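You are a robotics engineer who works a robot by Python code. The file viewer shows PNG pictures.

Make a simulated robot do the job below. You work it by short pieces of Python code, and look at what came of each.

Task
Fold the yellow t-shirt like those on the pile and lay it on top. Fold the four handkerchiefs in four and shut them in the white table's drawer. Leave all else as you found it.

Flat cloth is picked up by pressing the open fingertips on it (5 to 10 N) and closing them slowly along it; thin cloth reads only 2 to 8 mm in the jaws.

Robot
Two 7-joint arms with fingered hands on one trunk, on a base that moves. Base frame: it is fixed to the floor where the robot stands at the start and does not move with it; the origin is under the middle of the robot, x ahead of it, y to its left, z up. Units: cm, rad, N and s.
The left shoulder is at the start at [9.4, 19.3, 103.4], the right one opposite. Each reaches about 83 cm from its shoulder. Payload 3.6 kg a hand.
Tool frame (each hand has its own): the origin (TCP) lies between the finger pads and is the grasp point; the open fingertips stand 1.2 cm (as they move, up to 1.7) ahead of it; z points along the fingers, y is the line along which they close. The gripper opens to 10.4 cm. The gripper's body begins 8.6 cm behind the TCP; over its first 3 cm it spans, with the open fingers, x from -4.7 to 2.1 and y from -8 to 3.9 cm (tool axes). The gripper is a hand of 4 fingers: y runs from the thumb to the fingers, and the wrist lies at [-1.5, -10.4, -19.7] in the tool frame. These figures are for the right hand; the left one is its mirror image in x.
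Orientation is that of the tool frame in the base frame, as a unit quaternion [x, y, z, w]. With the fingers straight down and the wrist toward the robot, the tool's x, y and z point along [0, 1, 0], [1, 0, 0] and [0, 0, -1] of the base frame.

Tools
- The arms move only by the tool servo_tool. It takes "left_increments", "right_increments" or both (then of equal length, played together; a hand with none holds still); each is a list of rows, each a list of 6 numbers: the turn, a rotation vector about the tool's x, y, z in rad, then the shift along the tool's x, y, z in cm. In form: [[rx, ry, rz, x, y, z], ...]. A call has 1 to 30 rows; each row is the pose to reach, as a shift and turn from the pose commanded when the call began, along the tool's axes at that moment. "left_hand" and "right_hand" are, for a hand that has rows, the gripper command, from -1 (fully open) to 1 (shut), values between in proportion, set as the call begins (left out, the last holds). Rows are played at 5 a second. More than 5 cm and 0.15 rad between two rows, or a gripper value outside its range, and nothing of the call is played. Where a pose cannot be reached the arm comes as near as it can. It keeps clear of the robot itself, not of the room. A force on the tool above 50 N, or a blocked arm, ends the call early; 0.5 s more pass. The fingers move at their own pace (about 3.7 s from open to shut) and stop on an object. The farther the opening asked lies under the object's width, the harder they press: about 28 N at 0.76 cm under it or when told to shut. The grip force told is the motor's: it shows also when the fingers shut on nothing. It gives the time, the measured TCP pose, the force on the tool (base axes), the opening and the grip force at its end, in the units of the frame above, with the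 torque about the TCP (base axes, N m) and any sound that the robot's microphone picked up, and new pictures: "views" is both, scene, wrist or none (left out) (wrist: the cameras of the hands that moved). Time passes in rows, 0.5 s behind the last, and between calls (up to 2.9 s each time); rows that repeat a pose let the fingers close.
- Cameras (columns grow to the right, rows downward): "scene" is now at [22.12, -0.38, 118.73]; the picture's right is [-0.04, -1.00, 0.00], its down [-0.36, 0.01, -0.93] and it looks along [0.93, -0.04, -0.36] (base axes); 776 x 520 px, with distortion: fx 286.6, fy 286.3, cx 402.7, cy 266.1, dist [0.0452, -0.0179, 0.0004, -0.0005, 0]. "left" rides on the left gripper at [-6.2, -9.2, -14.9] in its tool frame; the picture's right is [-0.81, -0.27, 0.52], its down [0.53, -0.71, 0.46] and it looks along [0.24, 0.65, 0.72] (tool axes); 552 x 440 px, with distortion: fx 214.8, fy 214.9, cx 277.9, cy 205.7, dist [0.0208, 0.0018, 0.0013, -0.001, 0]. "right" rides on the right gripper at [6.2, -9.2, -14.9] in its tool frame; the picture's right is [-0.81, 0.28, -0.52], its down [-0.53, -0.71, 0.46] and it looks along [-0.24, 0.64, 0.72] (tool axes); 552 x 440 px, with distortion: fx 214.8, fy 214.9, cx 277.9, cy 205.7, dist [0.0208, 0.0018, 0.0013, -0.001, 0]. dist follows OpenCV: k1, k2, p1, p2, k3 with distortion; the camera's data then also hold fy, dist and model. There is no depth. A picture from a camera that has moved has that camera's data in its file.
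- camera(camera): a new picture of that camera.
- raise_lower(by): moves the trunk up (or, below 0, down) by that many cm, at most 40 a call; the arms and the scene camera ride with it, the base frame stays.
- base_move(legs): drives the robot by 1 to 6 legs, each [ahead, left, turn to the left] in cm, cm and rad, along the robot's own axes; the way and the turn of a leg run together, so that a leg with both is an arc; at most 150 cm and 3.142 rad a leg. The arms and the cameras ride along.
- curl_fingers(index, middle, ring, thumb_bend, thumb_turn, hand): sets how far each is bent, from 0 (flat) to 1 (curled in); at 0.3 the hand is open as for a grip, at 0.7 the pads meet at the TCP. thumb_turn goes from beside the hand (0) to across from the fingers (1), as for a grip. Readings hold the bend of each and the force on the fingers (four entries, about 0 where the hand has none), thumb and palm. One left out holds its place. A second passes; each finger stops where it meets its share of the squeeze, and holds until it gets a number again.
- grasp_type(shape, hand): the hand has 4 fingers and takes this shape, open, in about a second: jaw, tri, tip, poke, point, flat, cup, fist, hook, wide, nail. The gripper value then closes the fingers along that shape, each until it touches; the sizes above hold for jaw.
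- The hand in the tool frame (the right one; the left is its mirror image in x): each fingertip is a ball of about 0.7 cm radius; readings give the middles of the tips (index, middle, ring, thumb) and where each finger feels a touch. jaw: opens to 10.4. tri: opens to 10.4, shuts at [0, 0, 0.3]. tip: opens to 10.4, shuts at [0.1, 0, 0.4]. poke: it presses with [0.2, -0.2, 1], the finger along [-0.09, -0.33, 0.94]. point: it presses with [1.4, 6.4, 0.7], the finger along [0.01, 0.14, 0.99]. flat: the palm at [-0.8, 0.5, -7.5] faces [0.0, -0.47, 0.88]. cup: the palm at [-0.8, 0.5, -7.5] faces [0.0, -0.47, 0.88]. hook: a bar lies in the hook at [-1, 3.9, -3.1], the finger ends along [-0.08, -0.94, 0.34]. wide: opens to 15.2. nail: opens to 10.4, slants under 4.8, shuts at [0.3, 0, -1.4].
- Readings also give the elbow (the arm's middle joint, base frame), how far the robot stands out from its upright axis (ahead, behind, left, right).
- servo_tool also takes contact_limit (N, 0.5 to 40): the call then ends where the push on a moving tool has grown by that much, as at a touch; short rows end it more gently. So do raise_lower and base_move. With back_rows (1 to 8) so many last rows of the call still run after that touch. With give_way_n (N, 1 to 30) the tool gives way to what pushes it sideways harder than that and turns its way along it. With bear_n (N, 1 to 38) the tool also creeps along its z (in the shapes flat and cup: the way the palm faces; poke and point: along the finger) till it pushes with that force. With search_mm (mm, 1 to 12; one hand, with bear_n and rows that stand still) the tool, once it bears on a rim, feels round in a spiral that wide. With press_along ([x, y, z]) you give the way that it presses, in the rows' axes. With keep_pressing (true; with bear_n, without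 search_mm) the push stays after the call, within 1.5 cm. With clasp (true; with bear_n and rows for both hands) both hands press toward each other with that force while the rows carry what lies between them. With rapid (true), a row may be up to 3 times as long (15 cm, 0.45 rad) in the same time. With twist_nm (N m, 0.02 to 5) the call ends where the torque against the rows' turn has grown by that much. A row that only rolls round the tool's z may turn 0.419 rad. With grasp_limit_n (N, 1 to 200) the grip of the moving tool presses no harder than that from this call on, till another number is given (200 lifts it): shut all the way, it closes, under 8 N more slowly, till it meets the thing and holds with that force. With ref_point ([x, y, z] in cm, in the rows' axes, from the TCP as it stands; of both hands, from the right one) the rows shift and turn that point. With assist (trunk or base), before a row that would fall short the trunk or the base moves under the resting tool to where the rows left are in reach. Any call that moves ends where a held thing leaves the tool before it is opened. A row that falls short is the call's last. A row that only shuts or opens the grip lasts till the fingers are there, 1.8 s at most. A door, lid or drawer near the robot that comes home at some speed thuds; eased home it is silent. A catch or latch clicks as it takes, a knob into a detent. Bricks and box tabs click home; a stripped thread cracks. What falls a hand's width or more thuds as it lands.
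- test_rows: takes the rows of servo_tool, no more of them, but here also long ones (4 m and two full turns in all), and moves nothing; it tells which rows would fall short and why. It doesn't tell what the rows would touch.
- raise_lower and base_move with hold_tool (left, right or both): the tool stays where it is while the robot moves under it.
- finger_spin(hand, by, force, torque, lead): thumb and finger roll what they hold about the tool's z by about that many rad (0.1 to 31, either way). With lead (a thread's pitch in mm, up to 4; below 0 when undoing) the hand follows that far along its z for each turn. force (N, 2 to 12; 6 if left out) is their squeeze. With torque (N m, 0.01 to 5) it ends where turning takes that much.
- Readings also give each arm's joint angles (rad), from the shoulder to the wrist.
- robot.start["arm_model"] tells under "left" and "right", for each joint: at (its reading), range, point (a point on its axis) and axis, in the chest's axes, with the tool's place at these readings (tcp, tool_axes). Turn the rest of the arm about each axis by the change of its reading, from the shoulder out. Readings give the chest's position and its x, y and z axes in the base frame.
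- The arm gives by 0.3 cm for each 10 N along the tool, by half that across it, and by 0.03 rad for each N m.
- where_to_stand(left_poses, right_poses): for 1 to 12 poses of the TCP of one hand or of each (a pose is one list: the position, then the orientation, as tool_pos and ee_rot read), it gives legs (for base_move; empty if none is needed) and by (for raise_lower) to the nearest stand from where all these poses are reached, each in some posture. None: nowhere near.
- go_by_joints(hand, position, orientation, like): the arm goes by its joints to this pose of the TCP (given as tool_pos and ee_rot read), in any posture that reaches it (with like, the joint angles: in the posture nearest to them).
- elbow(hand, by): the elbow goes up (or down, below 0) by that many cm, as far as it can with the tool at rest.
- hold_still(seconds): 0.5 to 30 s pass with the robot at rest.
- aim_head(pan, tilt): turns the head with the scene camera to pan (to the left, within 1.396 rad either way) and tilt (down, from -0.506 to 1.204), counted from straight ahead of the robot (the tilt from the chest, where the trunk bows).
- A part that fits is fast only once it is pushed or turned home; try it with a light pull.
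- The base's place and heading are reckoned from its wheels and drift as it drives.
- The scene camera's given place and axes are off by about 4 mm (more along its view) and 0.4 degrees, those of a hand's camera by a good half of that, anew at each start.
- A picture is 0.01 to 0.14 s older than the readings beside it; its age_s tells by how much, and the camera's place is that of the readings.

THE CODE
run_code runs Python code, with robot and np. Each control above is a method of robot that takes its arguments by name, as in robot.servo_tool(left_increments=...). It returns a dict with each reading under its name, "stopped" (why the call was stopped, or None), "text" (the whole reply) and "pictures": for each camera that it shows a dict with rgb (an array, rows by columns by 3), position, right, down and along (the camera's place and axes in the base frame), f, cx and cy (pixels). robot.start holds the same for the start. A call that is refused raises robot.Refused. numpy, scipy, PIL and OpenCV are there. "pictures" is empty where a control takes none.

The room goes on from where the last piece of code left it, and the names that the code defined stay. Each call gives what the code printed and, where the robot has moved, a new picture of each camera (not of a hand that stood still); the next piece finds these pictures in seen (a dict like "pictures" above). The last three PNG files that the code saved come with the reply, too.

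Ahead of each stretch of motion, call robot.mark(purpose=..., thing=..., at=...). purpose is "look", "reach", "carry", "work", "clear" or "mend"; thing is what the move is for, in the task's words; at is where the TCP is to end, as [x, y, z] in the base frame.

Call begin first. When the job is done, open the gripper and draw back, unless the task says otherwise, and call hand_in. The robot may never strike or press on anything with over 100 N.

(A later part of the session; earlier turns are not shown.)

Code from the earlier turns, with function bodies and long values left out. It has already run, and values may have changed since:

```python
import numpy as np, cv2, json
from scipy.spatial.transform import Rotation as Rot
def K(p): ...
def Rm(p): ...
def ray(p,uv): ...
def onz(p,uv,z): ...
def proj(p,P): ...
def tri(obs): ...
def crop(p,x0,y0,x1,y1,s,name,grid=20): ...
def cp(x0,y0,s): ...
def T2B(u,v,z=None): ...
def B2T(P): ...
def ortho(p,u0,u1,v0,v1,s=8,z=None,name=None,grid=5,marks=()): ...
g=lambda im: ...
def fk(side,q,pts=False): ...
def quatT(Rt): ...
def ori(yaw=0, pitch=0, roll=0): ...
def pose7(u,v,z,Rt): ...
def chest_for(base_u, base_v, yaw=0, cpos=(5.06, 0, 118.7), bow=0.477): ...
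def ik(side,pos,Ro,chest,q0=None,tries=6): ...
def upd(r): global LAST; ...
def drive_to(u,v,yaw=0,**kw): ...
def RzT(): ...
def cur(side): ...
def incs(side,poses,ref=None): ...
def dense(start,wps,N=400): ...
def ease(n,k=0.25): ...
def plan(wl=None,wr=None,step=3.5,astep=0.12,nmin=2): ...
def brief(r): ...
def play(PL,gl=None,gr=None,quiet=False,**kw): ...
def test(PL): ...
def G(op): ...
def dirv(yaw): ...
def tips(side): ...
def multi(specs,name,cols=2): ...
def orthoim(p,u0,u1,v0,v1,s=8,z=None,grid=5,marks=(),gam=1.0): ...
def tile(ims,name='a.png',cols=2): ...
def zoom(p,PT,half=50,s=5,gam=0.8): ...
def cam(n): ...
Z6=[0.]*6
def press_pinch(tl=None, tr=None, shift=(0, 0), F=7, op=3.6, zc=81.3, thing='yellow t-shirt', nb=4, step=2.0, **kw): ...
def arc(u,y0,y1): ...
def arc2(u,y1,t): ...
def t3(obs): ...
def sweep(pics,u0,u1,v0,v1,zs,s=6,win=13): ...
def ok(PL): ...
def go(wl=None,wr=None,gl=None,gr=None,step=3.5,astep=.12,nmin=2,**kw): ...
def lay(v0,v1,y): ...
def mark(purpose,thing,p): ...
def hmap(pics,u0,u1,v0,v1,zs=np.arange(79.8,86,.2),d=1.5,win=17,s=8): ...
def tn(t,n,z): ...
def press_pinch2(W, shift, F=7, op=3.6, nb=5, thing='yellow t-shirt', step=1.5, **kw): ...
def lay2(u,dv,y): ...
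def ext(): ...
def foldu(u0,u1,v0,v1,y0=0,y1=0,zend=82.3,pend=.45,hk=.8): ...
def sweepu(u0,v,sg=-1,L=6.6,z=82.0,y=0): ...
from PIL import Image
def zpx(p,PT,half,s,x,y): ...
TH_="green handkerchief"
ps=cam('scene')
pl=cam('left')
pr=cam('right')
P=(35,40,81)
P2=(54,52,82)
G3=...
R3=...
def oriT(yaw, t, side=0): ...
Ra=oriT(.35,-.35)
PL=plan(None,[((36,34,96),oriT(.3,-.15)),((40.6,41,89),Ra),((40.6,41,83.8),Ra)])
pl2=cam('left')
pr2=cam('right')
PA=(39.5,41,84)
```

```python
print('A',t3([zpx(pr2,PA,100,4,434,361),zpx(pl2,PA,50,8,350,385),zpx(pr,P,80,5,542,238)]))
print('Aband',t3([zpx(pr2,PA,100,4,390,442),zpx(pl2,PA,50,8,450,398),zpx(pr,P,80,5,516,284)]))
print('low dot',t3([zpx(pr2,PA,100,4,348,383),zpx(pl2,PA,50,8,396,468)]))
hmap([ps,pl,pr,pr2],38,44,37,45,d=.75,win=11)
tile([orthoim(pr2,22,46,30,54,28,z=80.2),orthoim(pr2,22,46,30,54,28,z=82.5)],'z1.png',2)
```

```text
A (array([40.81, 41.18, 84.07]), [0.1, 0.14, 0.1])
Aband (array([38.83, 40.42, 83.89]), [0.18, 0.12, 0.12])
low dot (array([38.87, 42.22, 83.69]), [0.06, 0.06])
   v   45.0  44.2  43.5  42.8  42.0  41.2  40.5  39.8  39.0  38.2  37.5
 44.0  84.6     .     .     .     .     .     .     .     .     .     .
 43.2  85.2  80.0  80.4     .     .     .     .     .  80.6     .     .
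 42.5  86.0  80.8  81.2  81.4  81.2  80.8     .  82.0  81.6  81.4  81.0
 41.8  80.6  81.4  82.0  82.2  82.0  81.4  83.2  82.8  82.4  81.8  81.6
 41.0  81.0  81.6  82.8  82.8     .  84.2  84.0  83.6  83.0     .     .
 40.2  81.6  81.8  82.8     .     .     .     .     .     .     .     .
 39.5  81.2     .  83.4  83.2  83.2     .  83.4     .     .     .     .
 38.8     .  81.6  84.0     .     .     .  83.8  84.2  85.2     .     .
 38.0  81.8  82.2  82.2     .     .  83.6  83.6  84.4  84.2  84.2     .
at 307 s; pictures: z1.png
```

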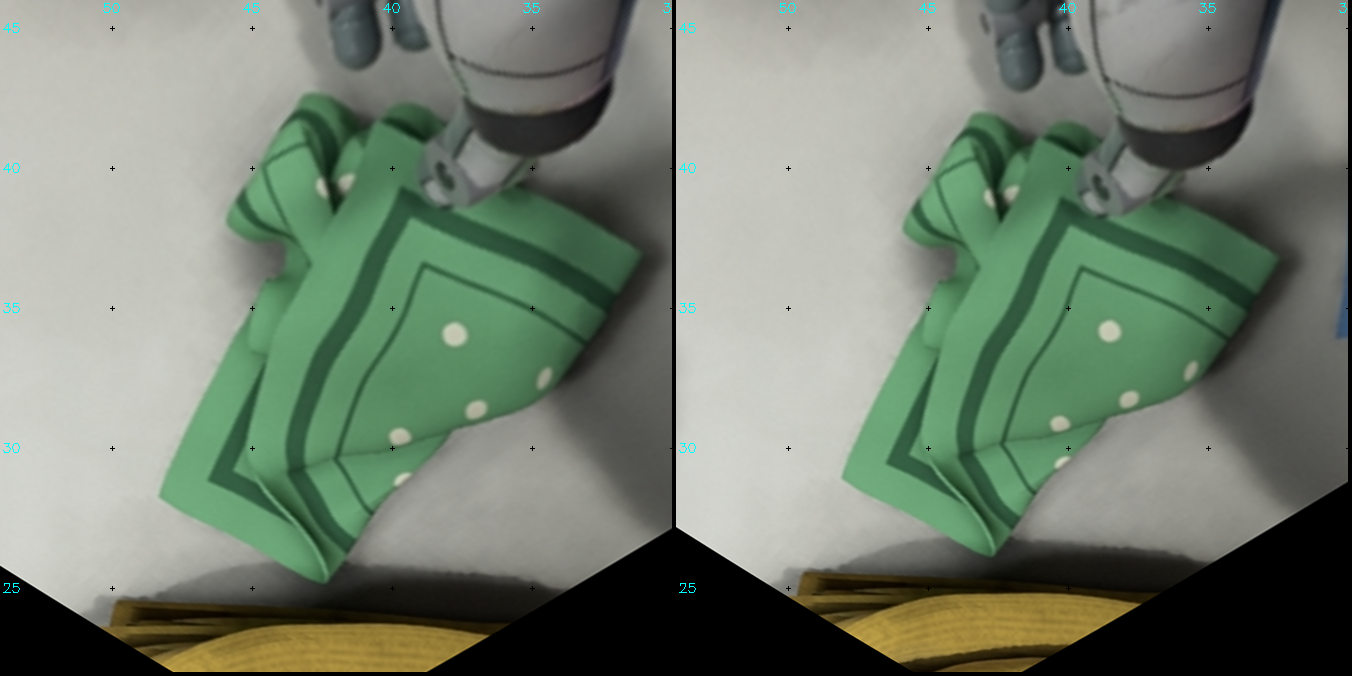

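```python
mark("reach",TH_,(40.6,41,84.05))
r=go(None,[((40.75,41.05,85.5),Ra),((40.65,41.0,84.05),Ra)],gr=G(2.1),step=1.2,quiet=True)
mark("work",TH_,(39.5,40.6,84.5))
r=go(None,[((40.0,40.8,84.2),Ra),((39.5,40.6,84.5),Ra)],gr=1,step=.5,nmin=6)
pa=cam('right')
mark("carry",TH_,(40,38,89))
r=go(None,[((39.7,40.2,86.5),Ra),((40,38.5,89.5),oriT(.4,-.25))],step=1.5)
ps2=cam('scene'); pl2=cam('left'); pr2=cam('right')
tile([zoom(pa,PA,80,4),zoom(pr2,(39,39,87),106,3),zoom(pl2,(37,40,85),80,4)],'z1.png',3)
```

```text
t 309.6 stopped: None 
  l [28.25 57.42 99.95] yaw -0.30 z [ 0.1 -0.  -1. ] F [-0.1, -0.3, -0.5] open 2.97 grip 0.0 ff [0.1, 0.0, 0.1, 0.0, 0.0, 0.0] elb [  6.  89. 116.]
  r [39.5  40.57 84.57] yaw 0.33 z [-0.32 -0.11 -0.94] F [-0.1, 0.2, 0.1] open 0.0 grip 27.8 ff [0.0, 0.0, 0.1, 0.0, 0.1, 0.1] elb [ 16.  19. 102.]
  > right joints allow a turn about the tool's z of: [1.396, -1.222]
t 311.1 stopped: None 
  l [28.24 57.41 99.95] yaw -0.30 z [ 0.1 -0.  -1. ] F [0.0, -0.3, -0.4] open 2.97 grip 0.1 ff [0.0, 0.1, 0.0, 0.1, 0.0, 0.0] elb [  6.  89. 116.]
  r [40.05 38.42 89.43] yaw 0.39 z [-0.23 -0.09 -0.97] F [-0.1, 0.3, -0.1] open 0.0 grip 3.4 ff [0.1, 0.0, 0.1, 0.1, 0.0, 0.0] elb [ 16.  16. 102.]
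  > right joints allow a turn about the tool's z of: [1.745, -1.396]
at 311 s; pictures: scene, right, z1.png
```

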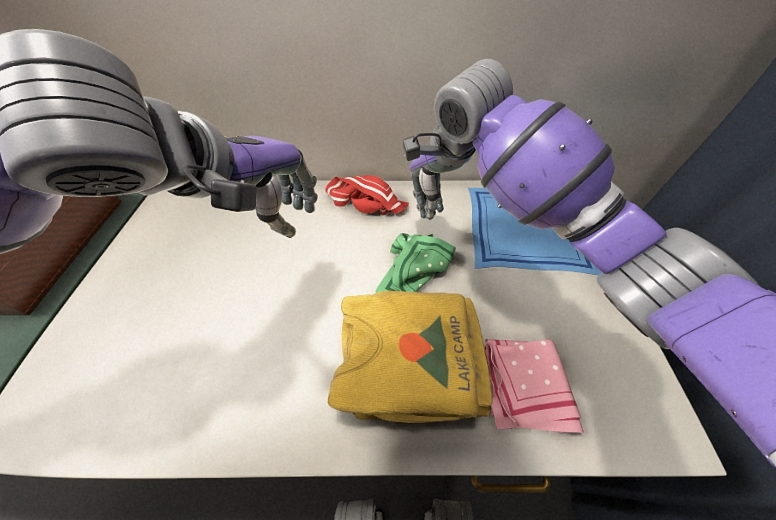

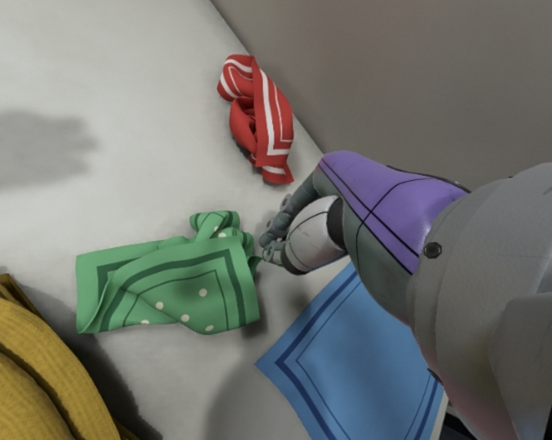

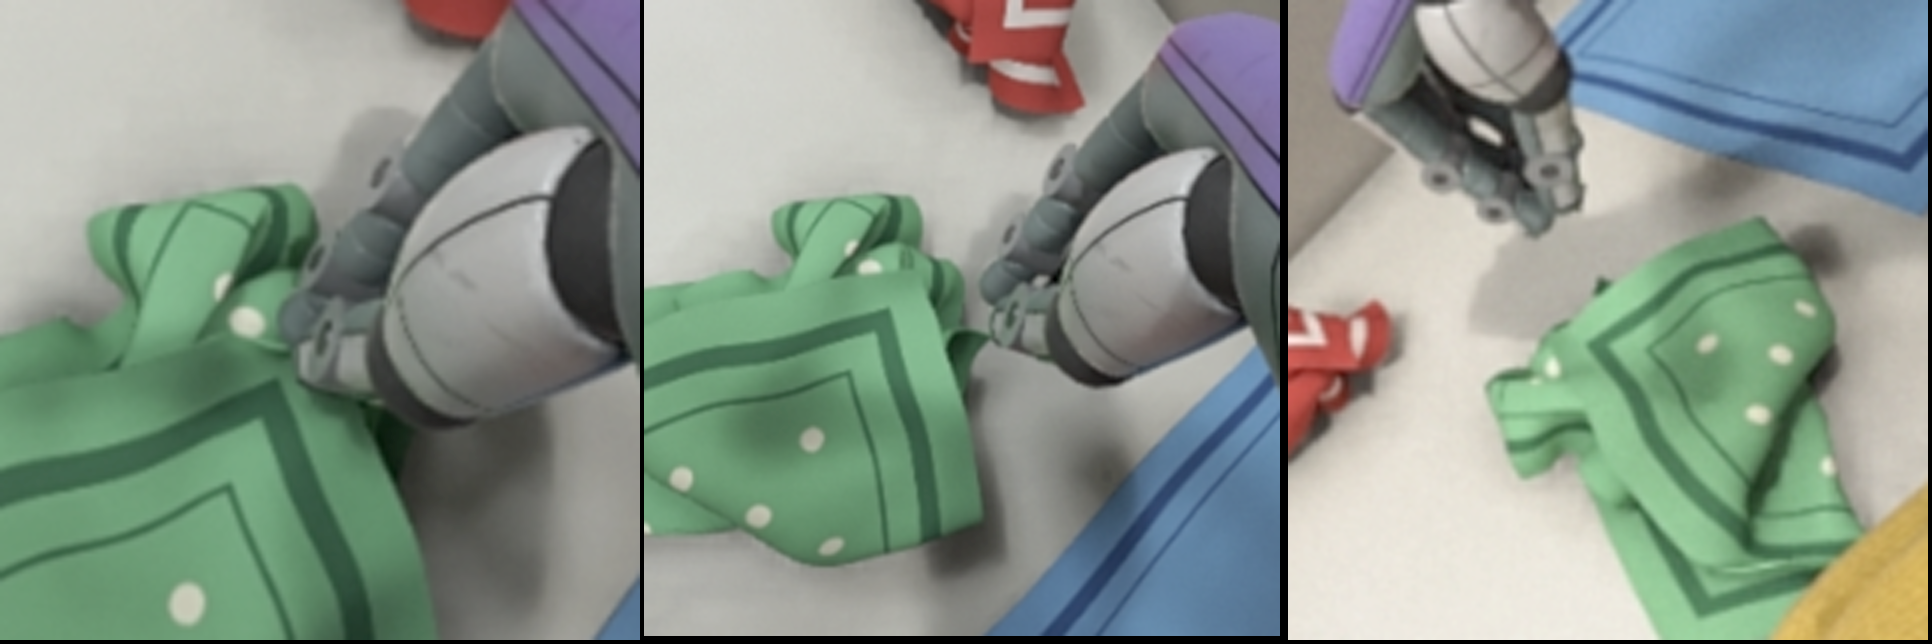

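```python
Rb=ori(-1.27)
mark("reach",TH_,(28.55,47.55,85))
r=go([((29.5,52,93),ori(-.9)),((28.8,47.8,88),Rb),((28.55,47.55,84.5),Rb)],[((39,33,95),oriT(.5,-.1)),((36,26,98),ori(.6,.1))],gl=G(2.3),gr=G(4),step=3,astep=.13)
ps2=cam('scene'); pl2=cam('left'); pr2=cam('right')
T_=tips('left'); print(T_)
tile([orthoim(pl2,22,38,38,54,40,z=80.2,marks=[t[:2] for t in T_]),orthoim(pr2,22,38,38,54,40,z=80.2,marks=[t[:2] for t in T_])],'z1.png',2)
```

```text
t 314.9 stopped: None 
  l [28.5  47.49 84.45] yaw -1.27 z [-0.  0. -1.] F [0.3, -0.3, -0.4] open 2.25 grip 0.0 ff [0.0, 0.1, 0.1, 0.0, 0.0, 0.1] elb [ 12.  82. 109.]
  r [35.9  26.08 98.02] yaw 0.60 z [ 0.1  -0.   -0.99] F [-0.1, 0.1, -0.1] open 3.93 grip 0.1 ff [0.0, 0.1, 0.0, 0.0, 0.0, 0.0] elb [  7.   2. 103.]
  > left joints allow a turn about the tool's z of: [2.967, -2.793]
  > right joints allow a turn about the tool's z of: [2.618, -3.142]
[[28.38 45.66 83.97]
 [30.09 46.12 84.11]
 [31.73 46.52 84.4 ]
 [27.89 49.25 84.11]]
at 315 s; pictures: scene, right, left, z1.png
```

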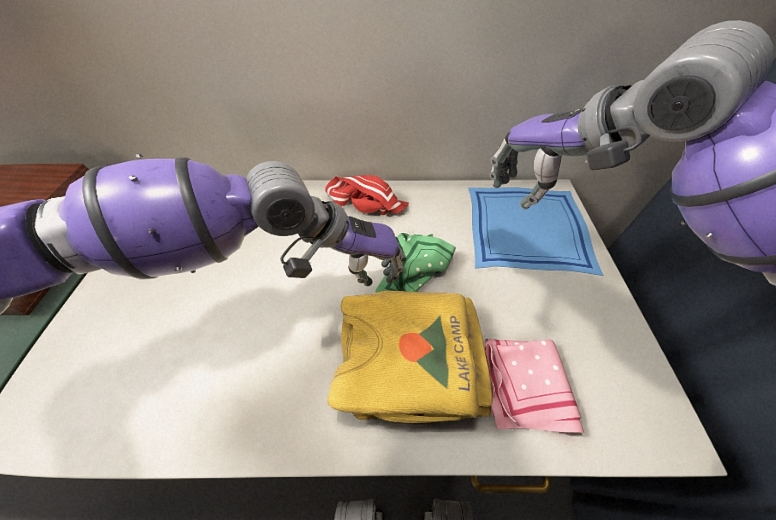

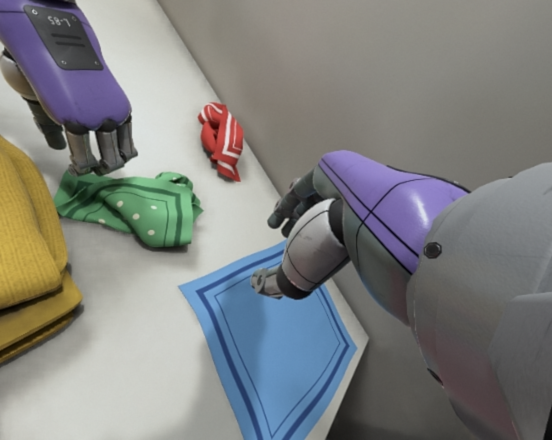

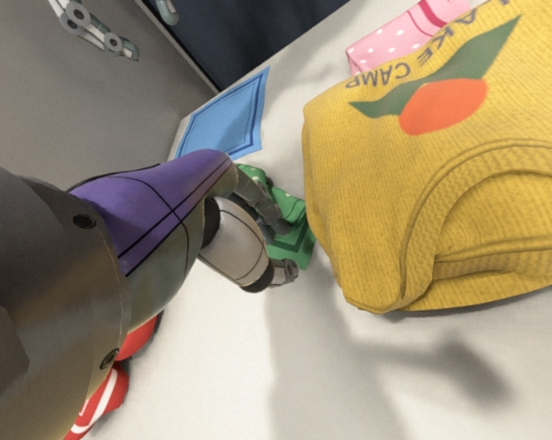

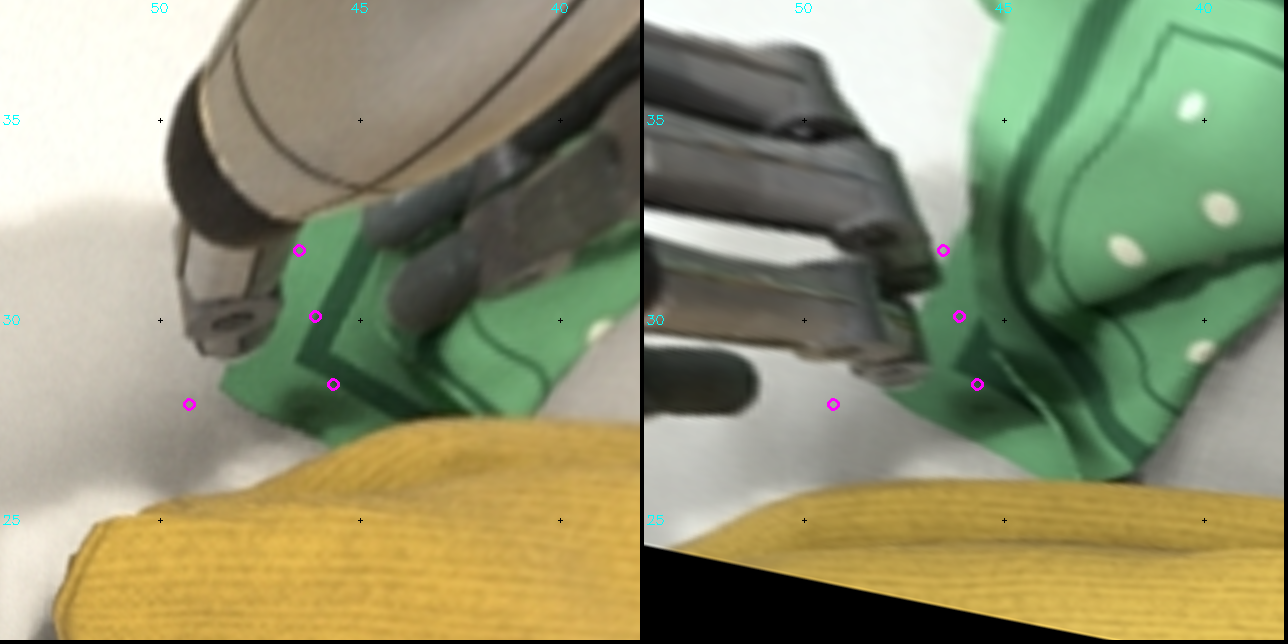

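```python
r=press_pinch2({'left':[((28.55,47.55,81.6),Rb)]},{'left':1.1},F=7,op=2.3,nb=4,thing=TH_)
p0=cur('left')[0]
mark("carry",TH_,(31,50,90))
r=go([((p0[0]+.3,p0[1]+.2,84),Rb),((31,50,90),ori(-1.15,.05))],step=2)
ps2=cam('scene'); pl2=cam('left'); pr2=cam('right')
tile([zoom(ps2,(33,46,85),70,4),zoom(pl2,(31,48,87),93,3),zoom(pr2,(33,46,85),93,3)],'z1.png',3)
```

```text
t 317.1 stopped: None 
  l [28.6  47.52 81.21] yaw -1.27 z [ 0.01 -0.01 -1.  ] F [-0.8, -0.3, 7.7] open 2.34 grip 0.1 ff [0.0, 0.0, 0.0, 0.0, 3.9, 0.0] elb [ 12.  82. 108.]
  r [35.92 26.07 98.06] yaw 0.60 z [ 0.1  -0.   -0.99] F [-0.1, -0.1, -0.1] open 3.93 grip 0.0 ff [0.0, 0.0, 0.1, 0.0, 0.0, 0.1] elb [  7.   2. 104.]
  > left joints allow a turn about the tool's z of: [2.793, -1.92]
t 319.0 stopped: None 
  l [28.9  46.49 81.2 ] yaw -1.27 z [ 0.01 -0.   -1.  ] F [-0.4, -0.5, 5.2] open 0.0 grip 27.9 ff [0.0, 0.1, 0.0, 0.0, 0.0, 0.0] elb [ 12.  81. 108.]
  r [35.91 26.06 98.06] yaw 0.60 z [ 0.1  -0.   -0.99] F [-0.2, 0.0, -0.1] open 3.93 grip 0.0 ff [0.0, 0.0, 0.0, 0.1, 0.0, 0.1] elb [  7.   2. 104.]
  > left joints allow a turn about the tool's z of: [2.793, -1.92]
t 320.9 stopped: None 
  l [30.99 50.   89.79] yaw -1.15 z [ 0.04  0.   -1.  ] F [0.0, -0.4, -0.7] open 0.0 grip 2.9 ff [0.0, 0.1, 0.0, 0.0, 0.1, 0.1] elb [ 11.  84. 111.]
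  r [35.95 26.07 98.05] yaw 0.60 z [ 0.1  -0.   -0.99] F [-0.3, 0.2, 0.0] open 3.93 grip 0.0 ff [0.1, 0.0, 0.0, 0.1, 0.0, 0.0] elb [  7.   2. 103.]
  > left joints allow a turn about the tool's z of: [2.967, -2.793]
at 321 s; pictures: scene, left, z1.png
```

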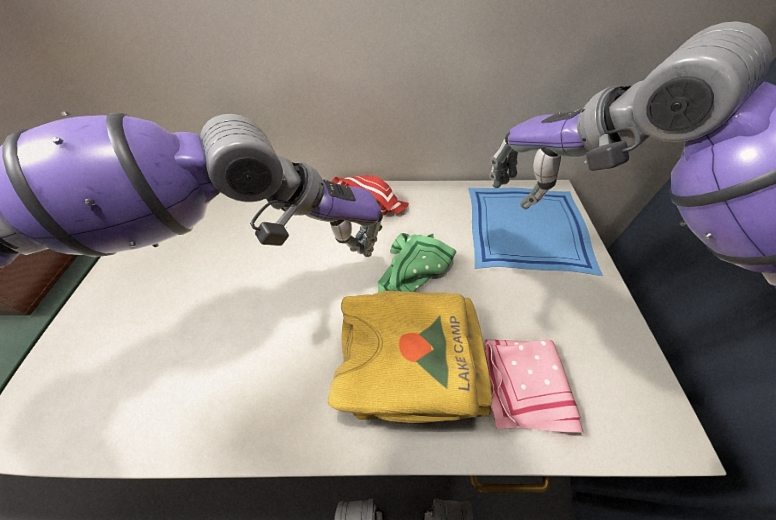

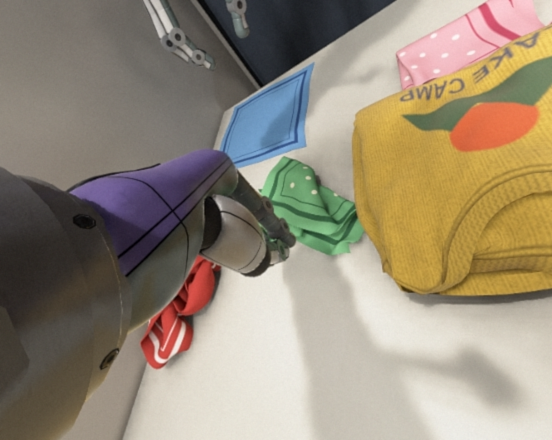

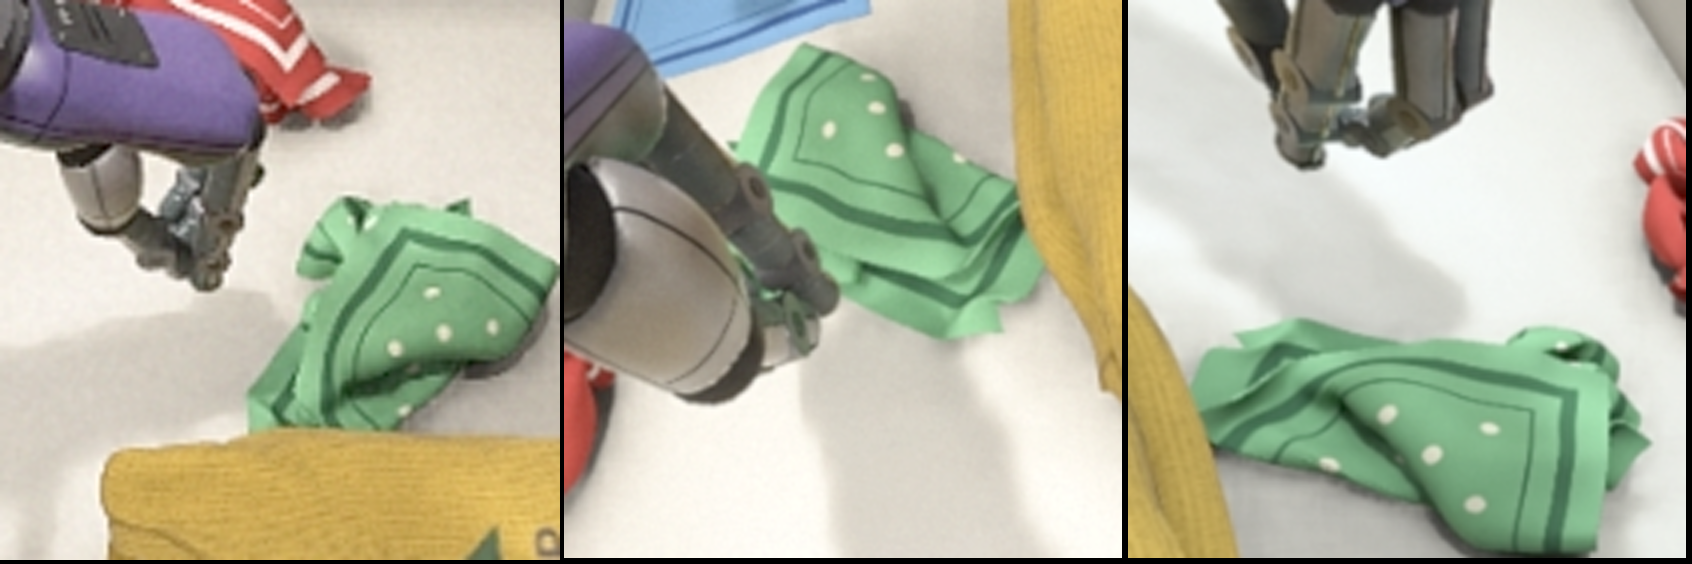

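```python
tile([orthoim(p,22,38,38,54,38,z=80.5) for p in (ps2,pl2,pr2)],'z1.png',3)
hmap([ps2,pl2,pr2],27,35,41,49,d=.75,win=9)
```

```text
v   49.0  48.2  47.5  46.8  46.0  45.2  44.5  43.8  43.0  42.2  41.5
 35.0     .     .     .     .     .  79.8     .     .  82.8  83.2  83.0
 34.2     .     .     .     .  79.8  80.4     .     .  83.0  83.0  83.2
 33.5     .     .  79.8  79.8     .  81.2     .  82.8  83.0  83.0  84.6
 32.8     .     .  79.8  79.8  81.4     .  83.2  82.8  82.8  84.6  84.6
 32.0     .     .  79.8  79.8  81.4  81.4  84.4  82.8  83.0  84.4  80.0
 31.2  79.8  79.8  79.8  82.0     .  81.4  82.2  85.0     .  80.8  80.2
 30.5  80.8  79.8  79.8  81.6  84.6  81.0  80.0  84.8  81.8  82.2  79.8
 29.8  79.8  79.8  80.2  80.0  84.8  80.8  81.4  80.4  79.8  80.2  80.2
 29.0  79.8  79.8  81.2  80.2     .  81.0  80.4  80.2  80.0  81.8  81.4
 28.2     .  79.8  79.8  80.4  80.0  80.0     .     .  80.4     .     .
 27.5  79.8  79.8  81.0  81.6  80.2  80.2  80.0     .  81.6     .     .
at 321 s; pictures: z1.png
```

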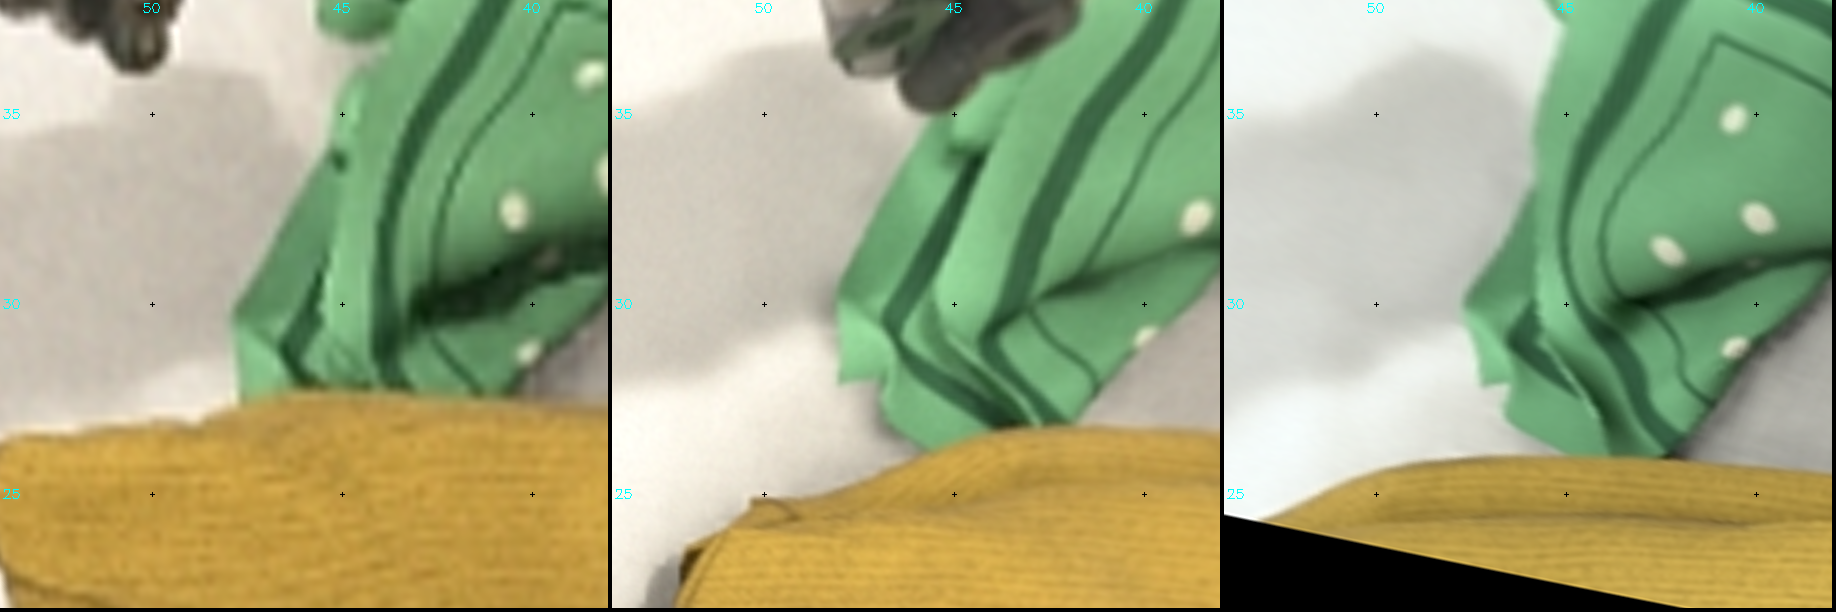

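```python
MEND=True
Rb=ori(-1.3)
mark("reach",TH_,(28.7,46.6,81.7))
r=go([((29.3,47.6,86.5),Rb),((28.75,46.65,84),Rb),((28.7,46.6,81.7),Rb)],gl=G(3.6),step=1.5,quiet=True)
r=upd(robot.servo_tool(left_increments=[Z6]*4,bear_n=7));brief(r)
n=9
r=upd(robot.servo_tool(left_increments=[[0,0,0,0,1.7*min(1,(i+1)/(n-2.5)),0] for i in range(n)],left_hand=1,bear_n=7));brief(r)
pa=cam('left')
MEND=False
p0=cur('left')[0]
mark("carry",TH_,(31,48,88))
r=go([((p0[0]+.3,p0[1]+.2,84),Rb),((31,47.5,88),ori(-1.2,.05))],step=1.6)
ps2=cam('scene'); pl2=cam('left'); pr2=cam('right')
tile([zoom(pa,(29,46,81),45,6),zoom(ps2,(33,46,85),67,4),zoom(pl2,(31,47,87),90,3),zoom(pr2,(33,46,85),90,3)],'z1.png',2)
```

```text
t 324.1 stopped: None 
  l [28.77 46.54 81.27] yaw -1.30 z [ 0.   -0.01 -1.  ] F [-0.2, -0.8, 7.0] open 3.57 grip 0.2 ff [0.0, 0.0, 0.0, 0.0, 0.0, 0.0] elb [ 12.  81. 107.]
  r [35.9  26.06 98.06] yaw 0.60 z [ 0.1  -0.   -0.99] F [-0.2, 0.0, -0.2] open 3.93 grip 0.0 ff [0.1, 0.0, 0.0, 0.0, 0.0, 0.0] elb [  7.   2. 103.]
  > left joints allow a turn about the tool's z of: [2.793, -2.967]
t 326.4 stopped: None 
  l [29.26 44.99 81.25] yaw -1.30 z [ 0. -0. -1.] F [0.1, 0.2, 4.4] open 0.0 grip 27.8 ff [0.0, 0.0, 0.1, 0.1, 0.0, 0.0] elb [ 13.  80. 107.]
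  r [35.92 26.06 98.06] yaw 0.60 z [ 0.1  -0.   -0.99] F [-0.4, 0.1, -0.2] open 3.93 grip 0.0 ff [0.0, 0.0, 0.1, 0.0, 0.0, 0.0] elb [  7.   2. 103.]
  > left joints allow a turn about the tool's z of: [2.793, -2.967]
t 328.3 stopped: None 
  l [30.93 47.56 87.75] yaw -1.20 z [ 0.05  0.   -1.  ] F [-0.1, -0.4, -0.6] open 0.0 grip 27.7 ff [0.1, 0.0, 0.0, 0.0, 0.1, 0.0] elb [ 12.  82. 110.]
  r [35.94 26.06 98.05] yaw 0.60 z [ 0.1  -0.   -0.99] F [-0.1, 0.1, -0.2] open 3.93 grip 0.1 ff [0.1, 0.0, 0.1, 0.1, 0.0, 0.1] elb [  7.   2. 103.]
  > left joints allow a turn about the tool's z of: [2.967, -2.793]
at 328 s; pictures: scene, left, z1.png
```

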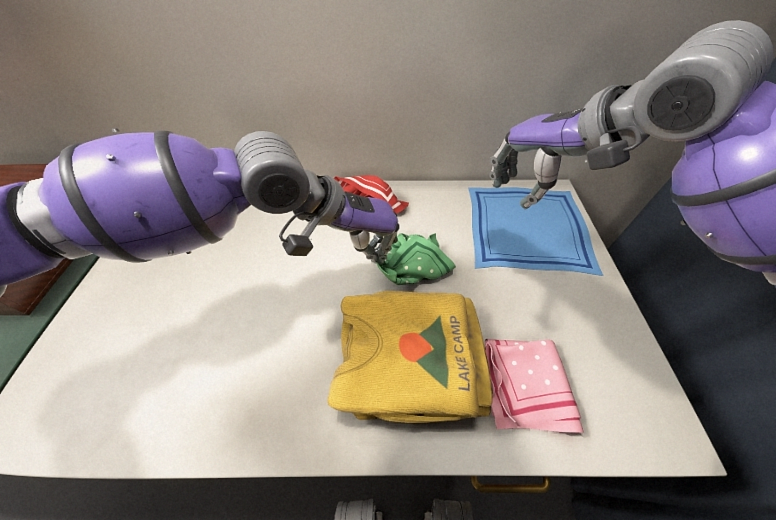

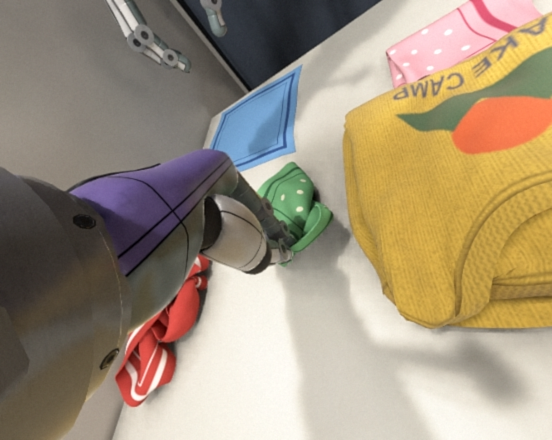

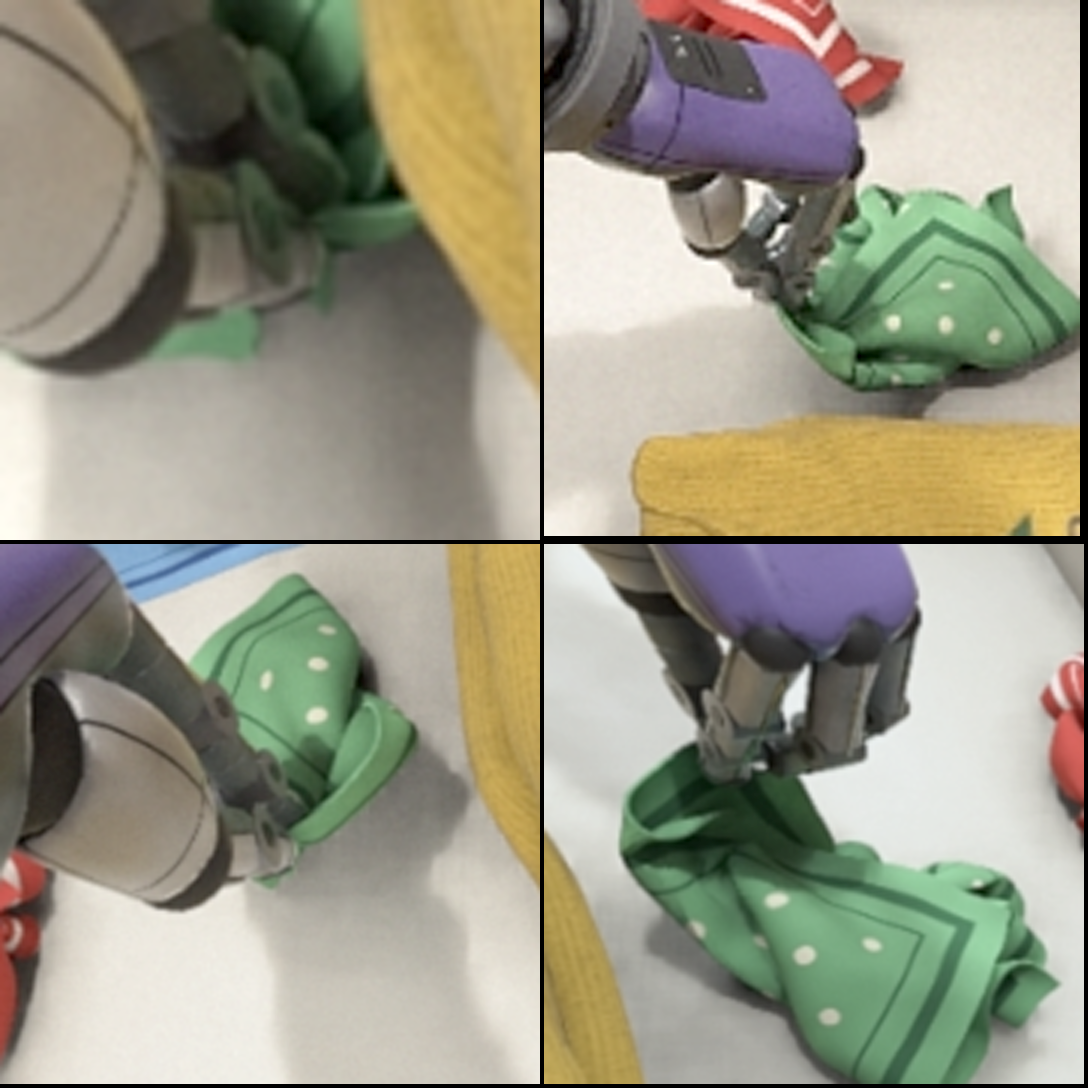

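```python
mark("carry",TH_,(38,56,116))
r=go([((33,50,97),ori(-1.0,.15)),((36,54,108),ori(-.7,.35)),((38,56,116),ori(-.5,.5))],step=3.5)
ps2=cam('scene'); pl2=cam('left'); pr2=cam('right')
tile([zoom(ps2,(38,54,100),110,4),zoom(pr2,(38,54,100),110,4)],'z1.png',2)
```

```text
t 331.0 stopped: None 
  l [ 37.99  55.89 116.04] yaw -0.56 z [ 0.48  0.   -0.88] F [0.1, -0.5, -0.9] open 0.0 grip 28.6 ff [0.0, 0.0, 0.0, 0.0, 0.0, 0.0] elb [  9.  87. 119.]
  r [35.95 26.07 98.03] yaw 0.60 z [ 0.1  -0.   -0.99] F [-0.4, 0.1, -0.1] open 3.93 grip 0.1 ff [0.0, 0.0, 0.0, 0.0, 0.0, 0.0] elb [  7.   2. 104.]
  > left joints allow a turn about the tool's z of: [3.491, -2.269]
at 331 s; pictures: scene, left, z1.png
```

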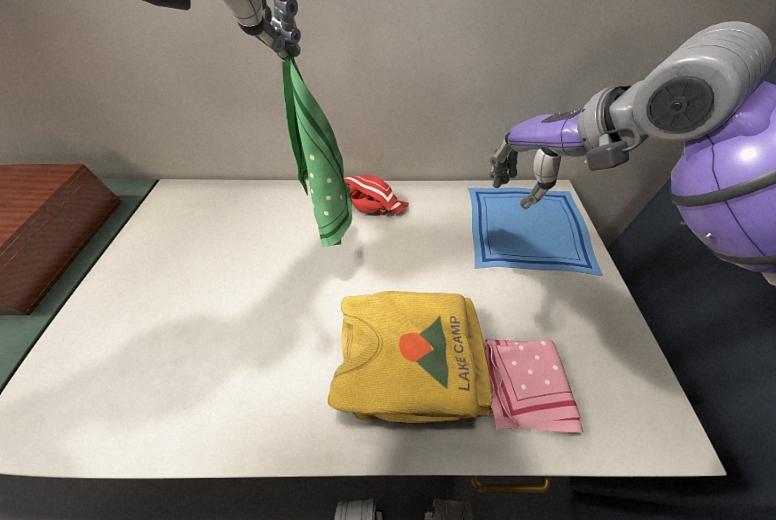

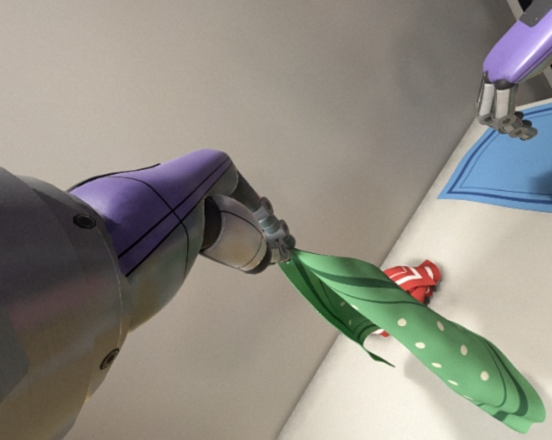

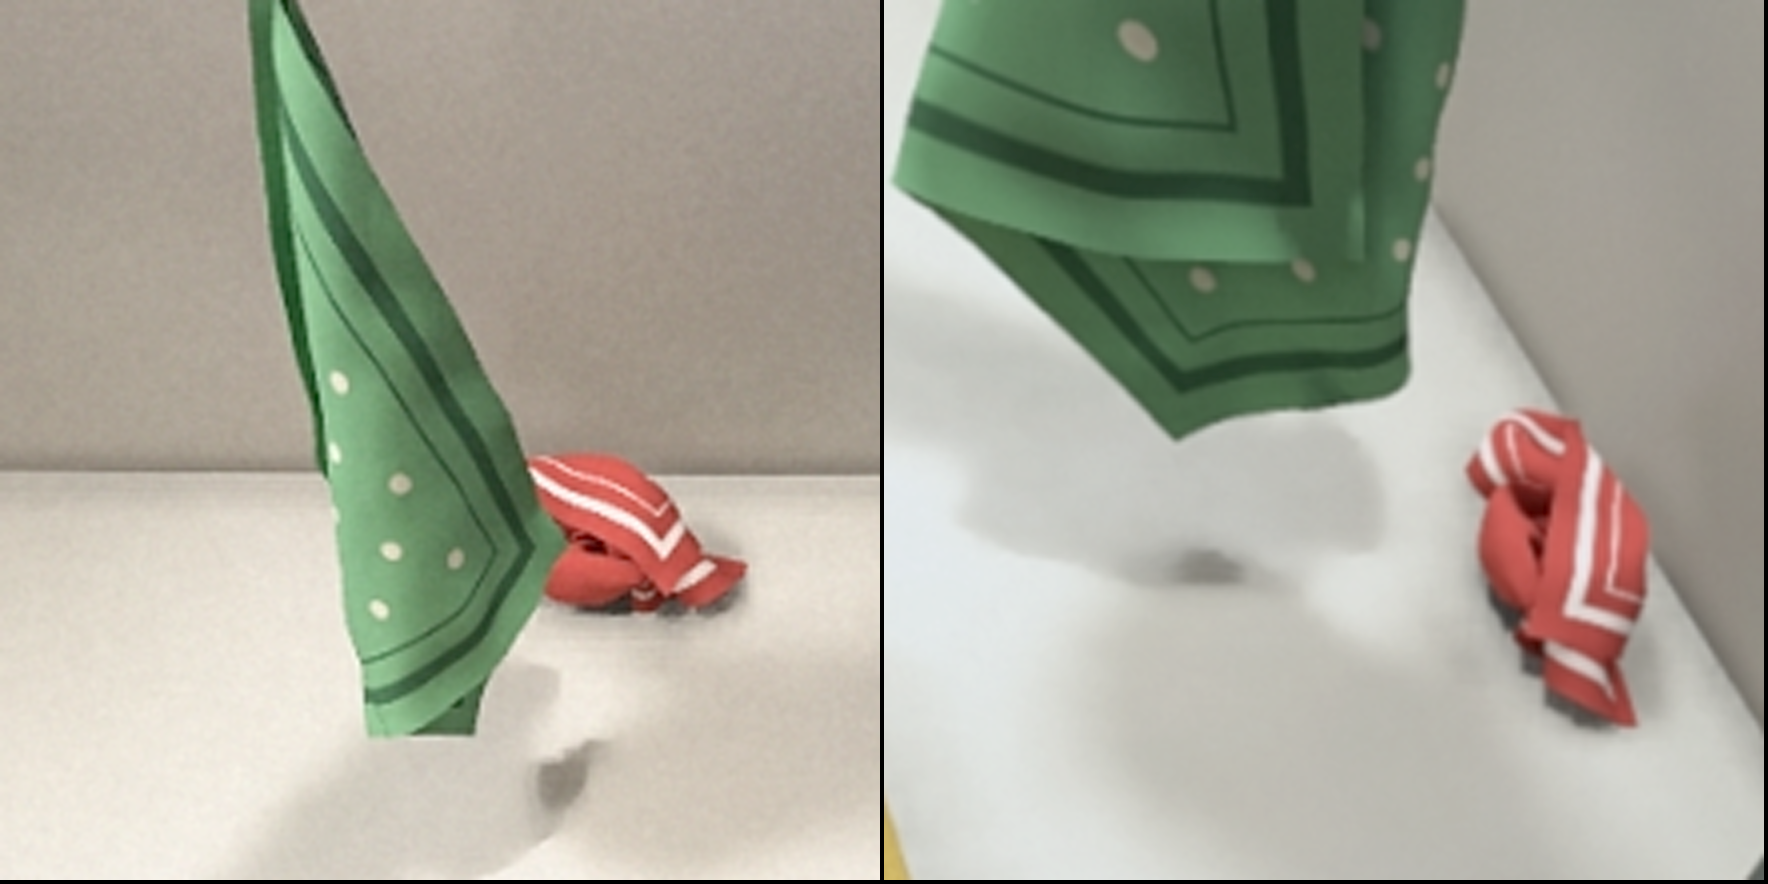

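```python
ps2=cam('scene'); pl2=cam('left'); pr2=cam('right')
PH=(38,54,94)
tile([zoom(ps2,PH,62,10),zoom(pr2,PH,103,6),zoom(pl2,PH,103,6)],'z0.png',3)
tile([zoom(ps2,PH,60,5),zoom(pr2,PH,100,3),zoom(pl2,PH,100,3)],'z1.png',3)
```

```text
at 335 s; pictures: z1.png
```

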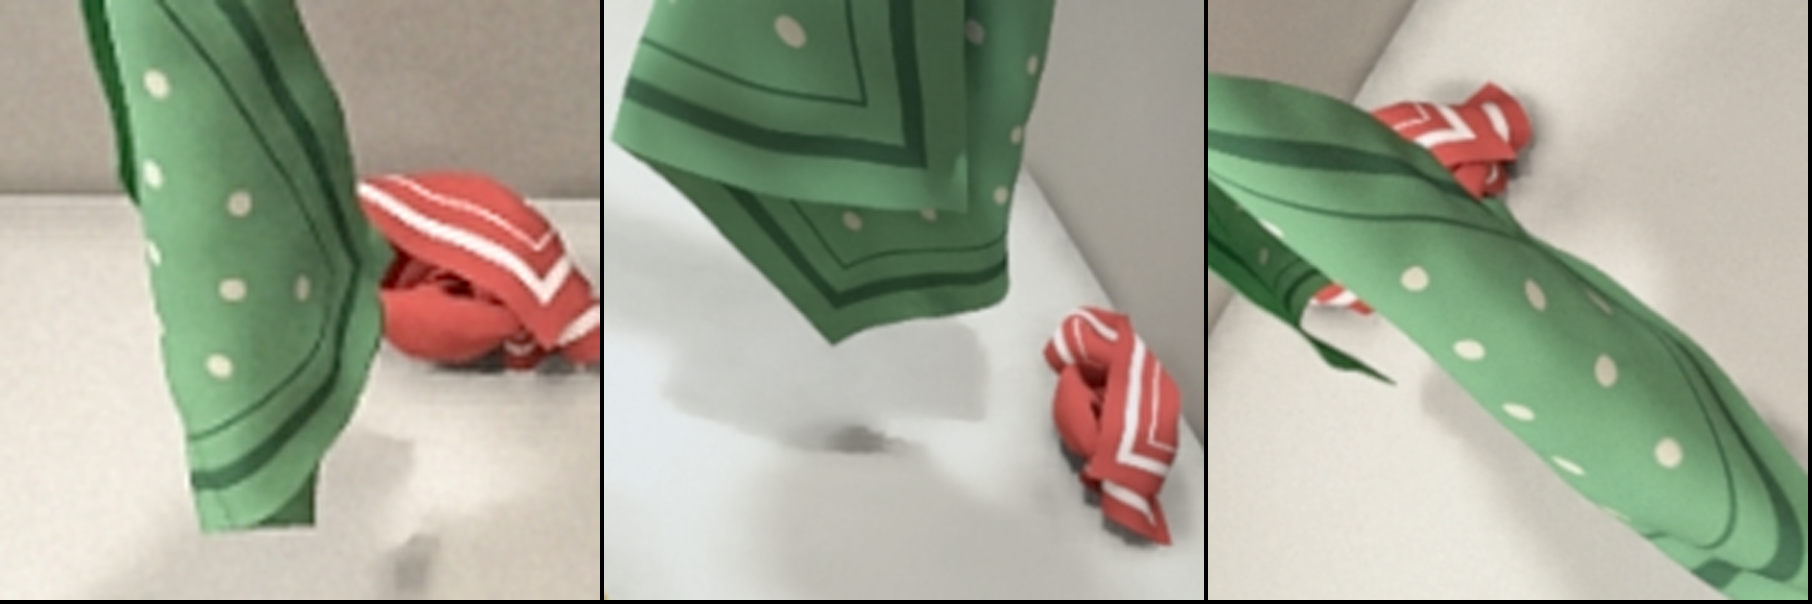

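```python
H3={'A':((390,255),(362,211)),'band':((361,266),(322,167)),'thin':((334,272),(262,104)),'dot':((302,288),(186,31)),'low':((315,525),(229,345)),'fold':((205,530),(9,142))}
X={}
for n,(a,b) in H3.items():
    X[n],e=t3([zpx(ps2,PH,60,5,*a),zpx(pr2,PH,100,3,*b)]);print(n,X[n],e)
Image.fromarray(np.hstack([cv2.resize(pr2['rgb'],None,fx=1.6,fy=1.6),cv2.resize(pl2['rgb'],None,fx=1.6,fy=1.6)])).save('z1.png')
print(B2T(pr2['position']))
```

```text
A [39.02 50.92 94.97] [0.27, 0.27]
band [37.59 51.68 95.77] [0.2, 0.2]
thin [35.59 52.13 97.14] [0.27, 0.27]
dot [33.58 52.71 98.21] [0.27, 0.27]
low [37.21 55.53 82.61] [0.05, 0.05]
fold [30.35 57.01 90.22] [0.32, 0.32]
[ 23.43  25.99 111.77]
at 335 s; pictures: z1.png
```

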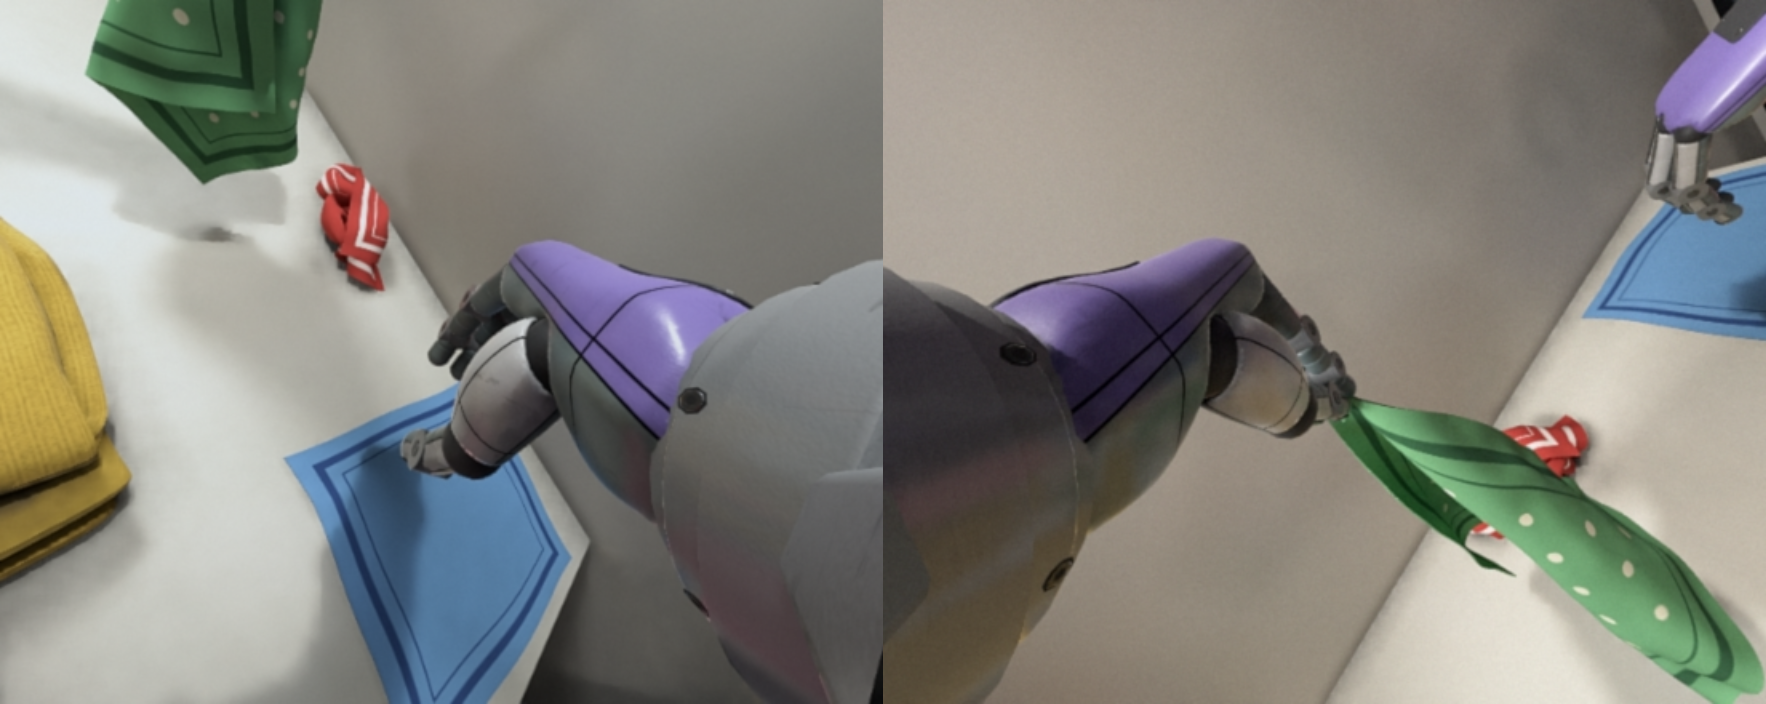

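```python
def Rz_(a): return Rot.from_rotvec([0,0,a]).as_matrix()
def oriT(yaw,t=0,side=0): return Rz_(yaw)@ori(0,t,side)
Rl=Rz_(-.85)@cur('left')[1]
Rr=oriT(.38,0,1.1)
wl=[((38,55,116),Rl)]; wr=[((37,33,99.5),oriT(.45,0,.5)),((38,41,99.5),Rr)]
PL=plan(wl,wr,step=3,astep=.08); print(ok(PL), ok(plan(None,wr+[((34.5,52,95.5),Rr)])))
```

```text
True True
at 338 s; pictures: scene
```

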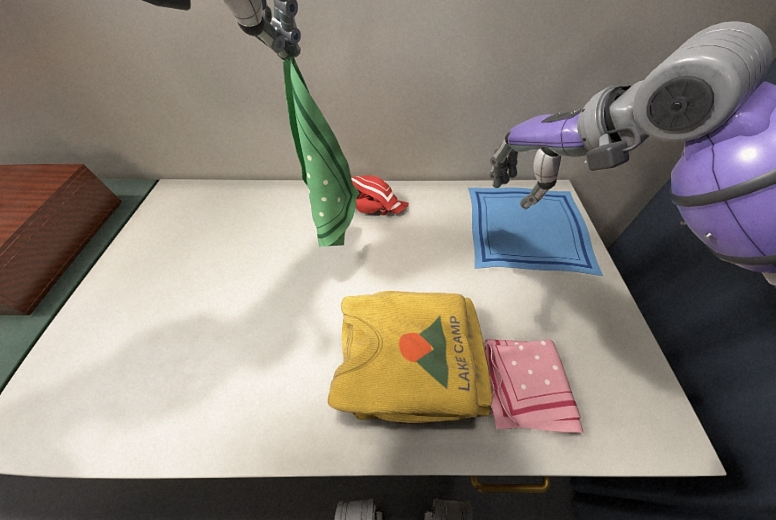

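```python
Rm=Rz_(-.7)@cur('left')[1]
wl=[((38,55.5,115.6),Rm),((38,55,113),Rl)]; wr=[((37,32,98.5),oriT(.45,0,.5)),((38,40.5,96.5),Rr)]
mark("reach",TH_,(38,40.5,96.5))
r=go(wl,wr,gr=G(4.2),step=2.5,astep=.08)
ps2=cam('scene'); pl2=cam('left'); pr2=cam('right')
```

```text
t 342.7 stopped: None 
  l [ 37.97  55.02 112.92] yaw -1.41 z [ 0.32 -0.36 -0.88] F [0.1, -0.4, -0.7] open 0.0 grip 27.6 ff [0.1, 0.1, 0.1, 0.1, 0.0, 0.0] elb [  9.  86. 116.]
  r [38.02 40.47 96.51] yaw 0.38 z [-0.33  0.83 -0.45] F [-0.4, 0.1, -0.2] open 4.08 grip 0.1 ff [0.0, 0.0, 0.0, 0.1, 0.0, 0.0] elb [ 8. 12. 96.]
  > left joints allow a turn about the tool's z of: [2.443, -3.316]
  > right joints allow a turn about the tool's z of: [2.269, -1.222]
at 343 s; pictures: scene, right, left
```

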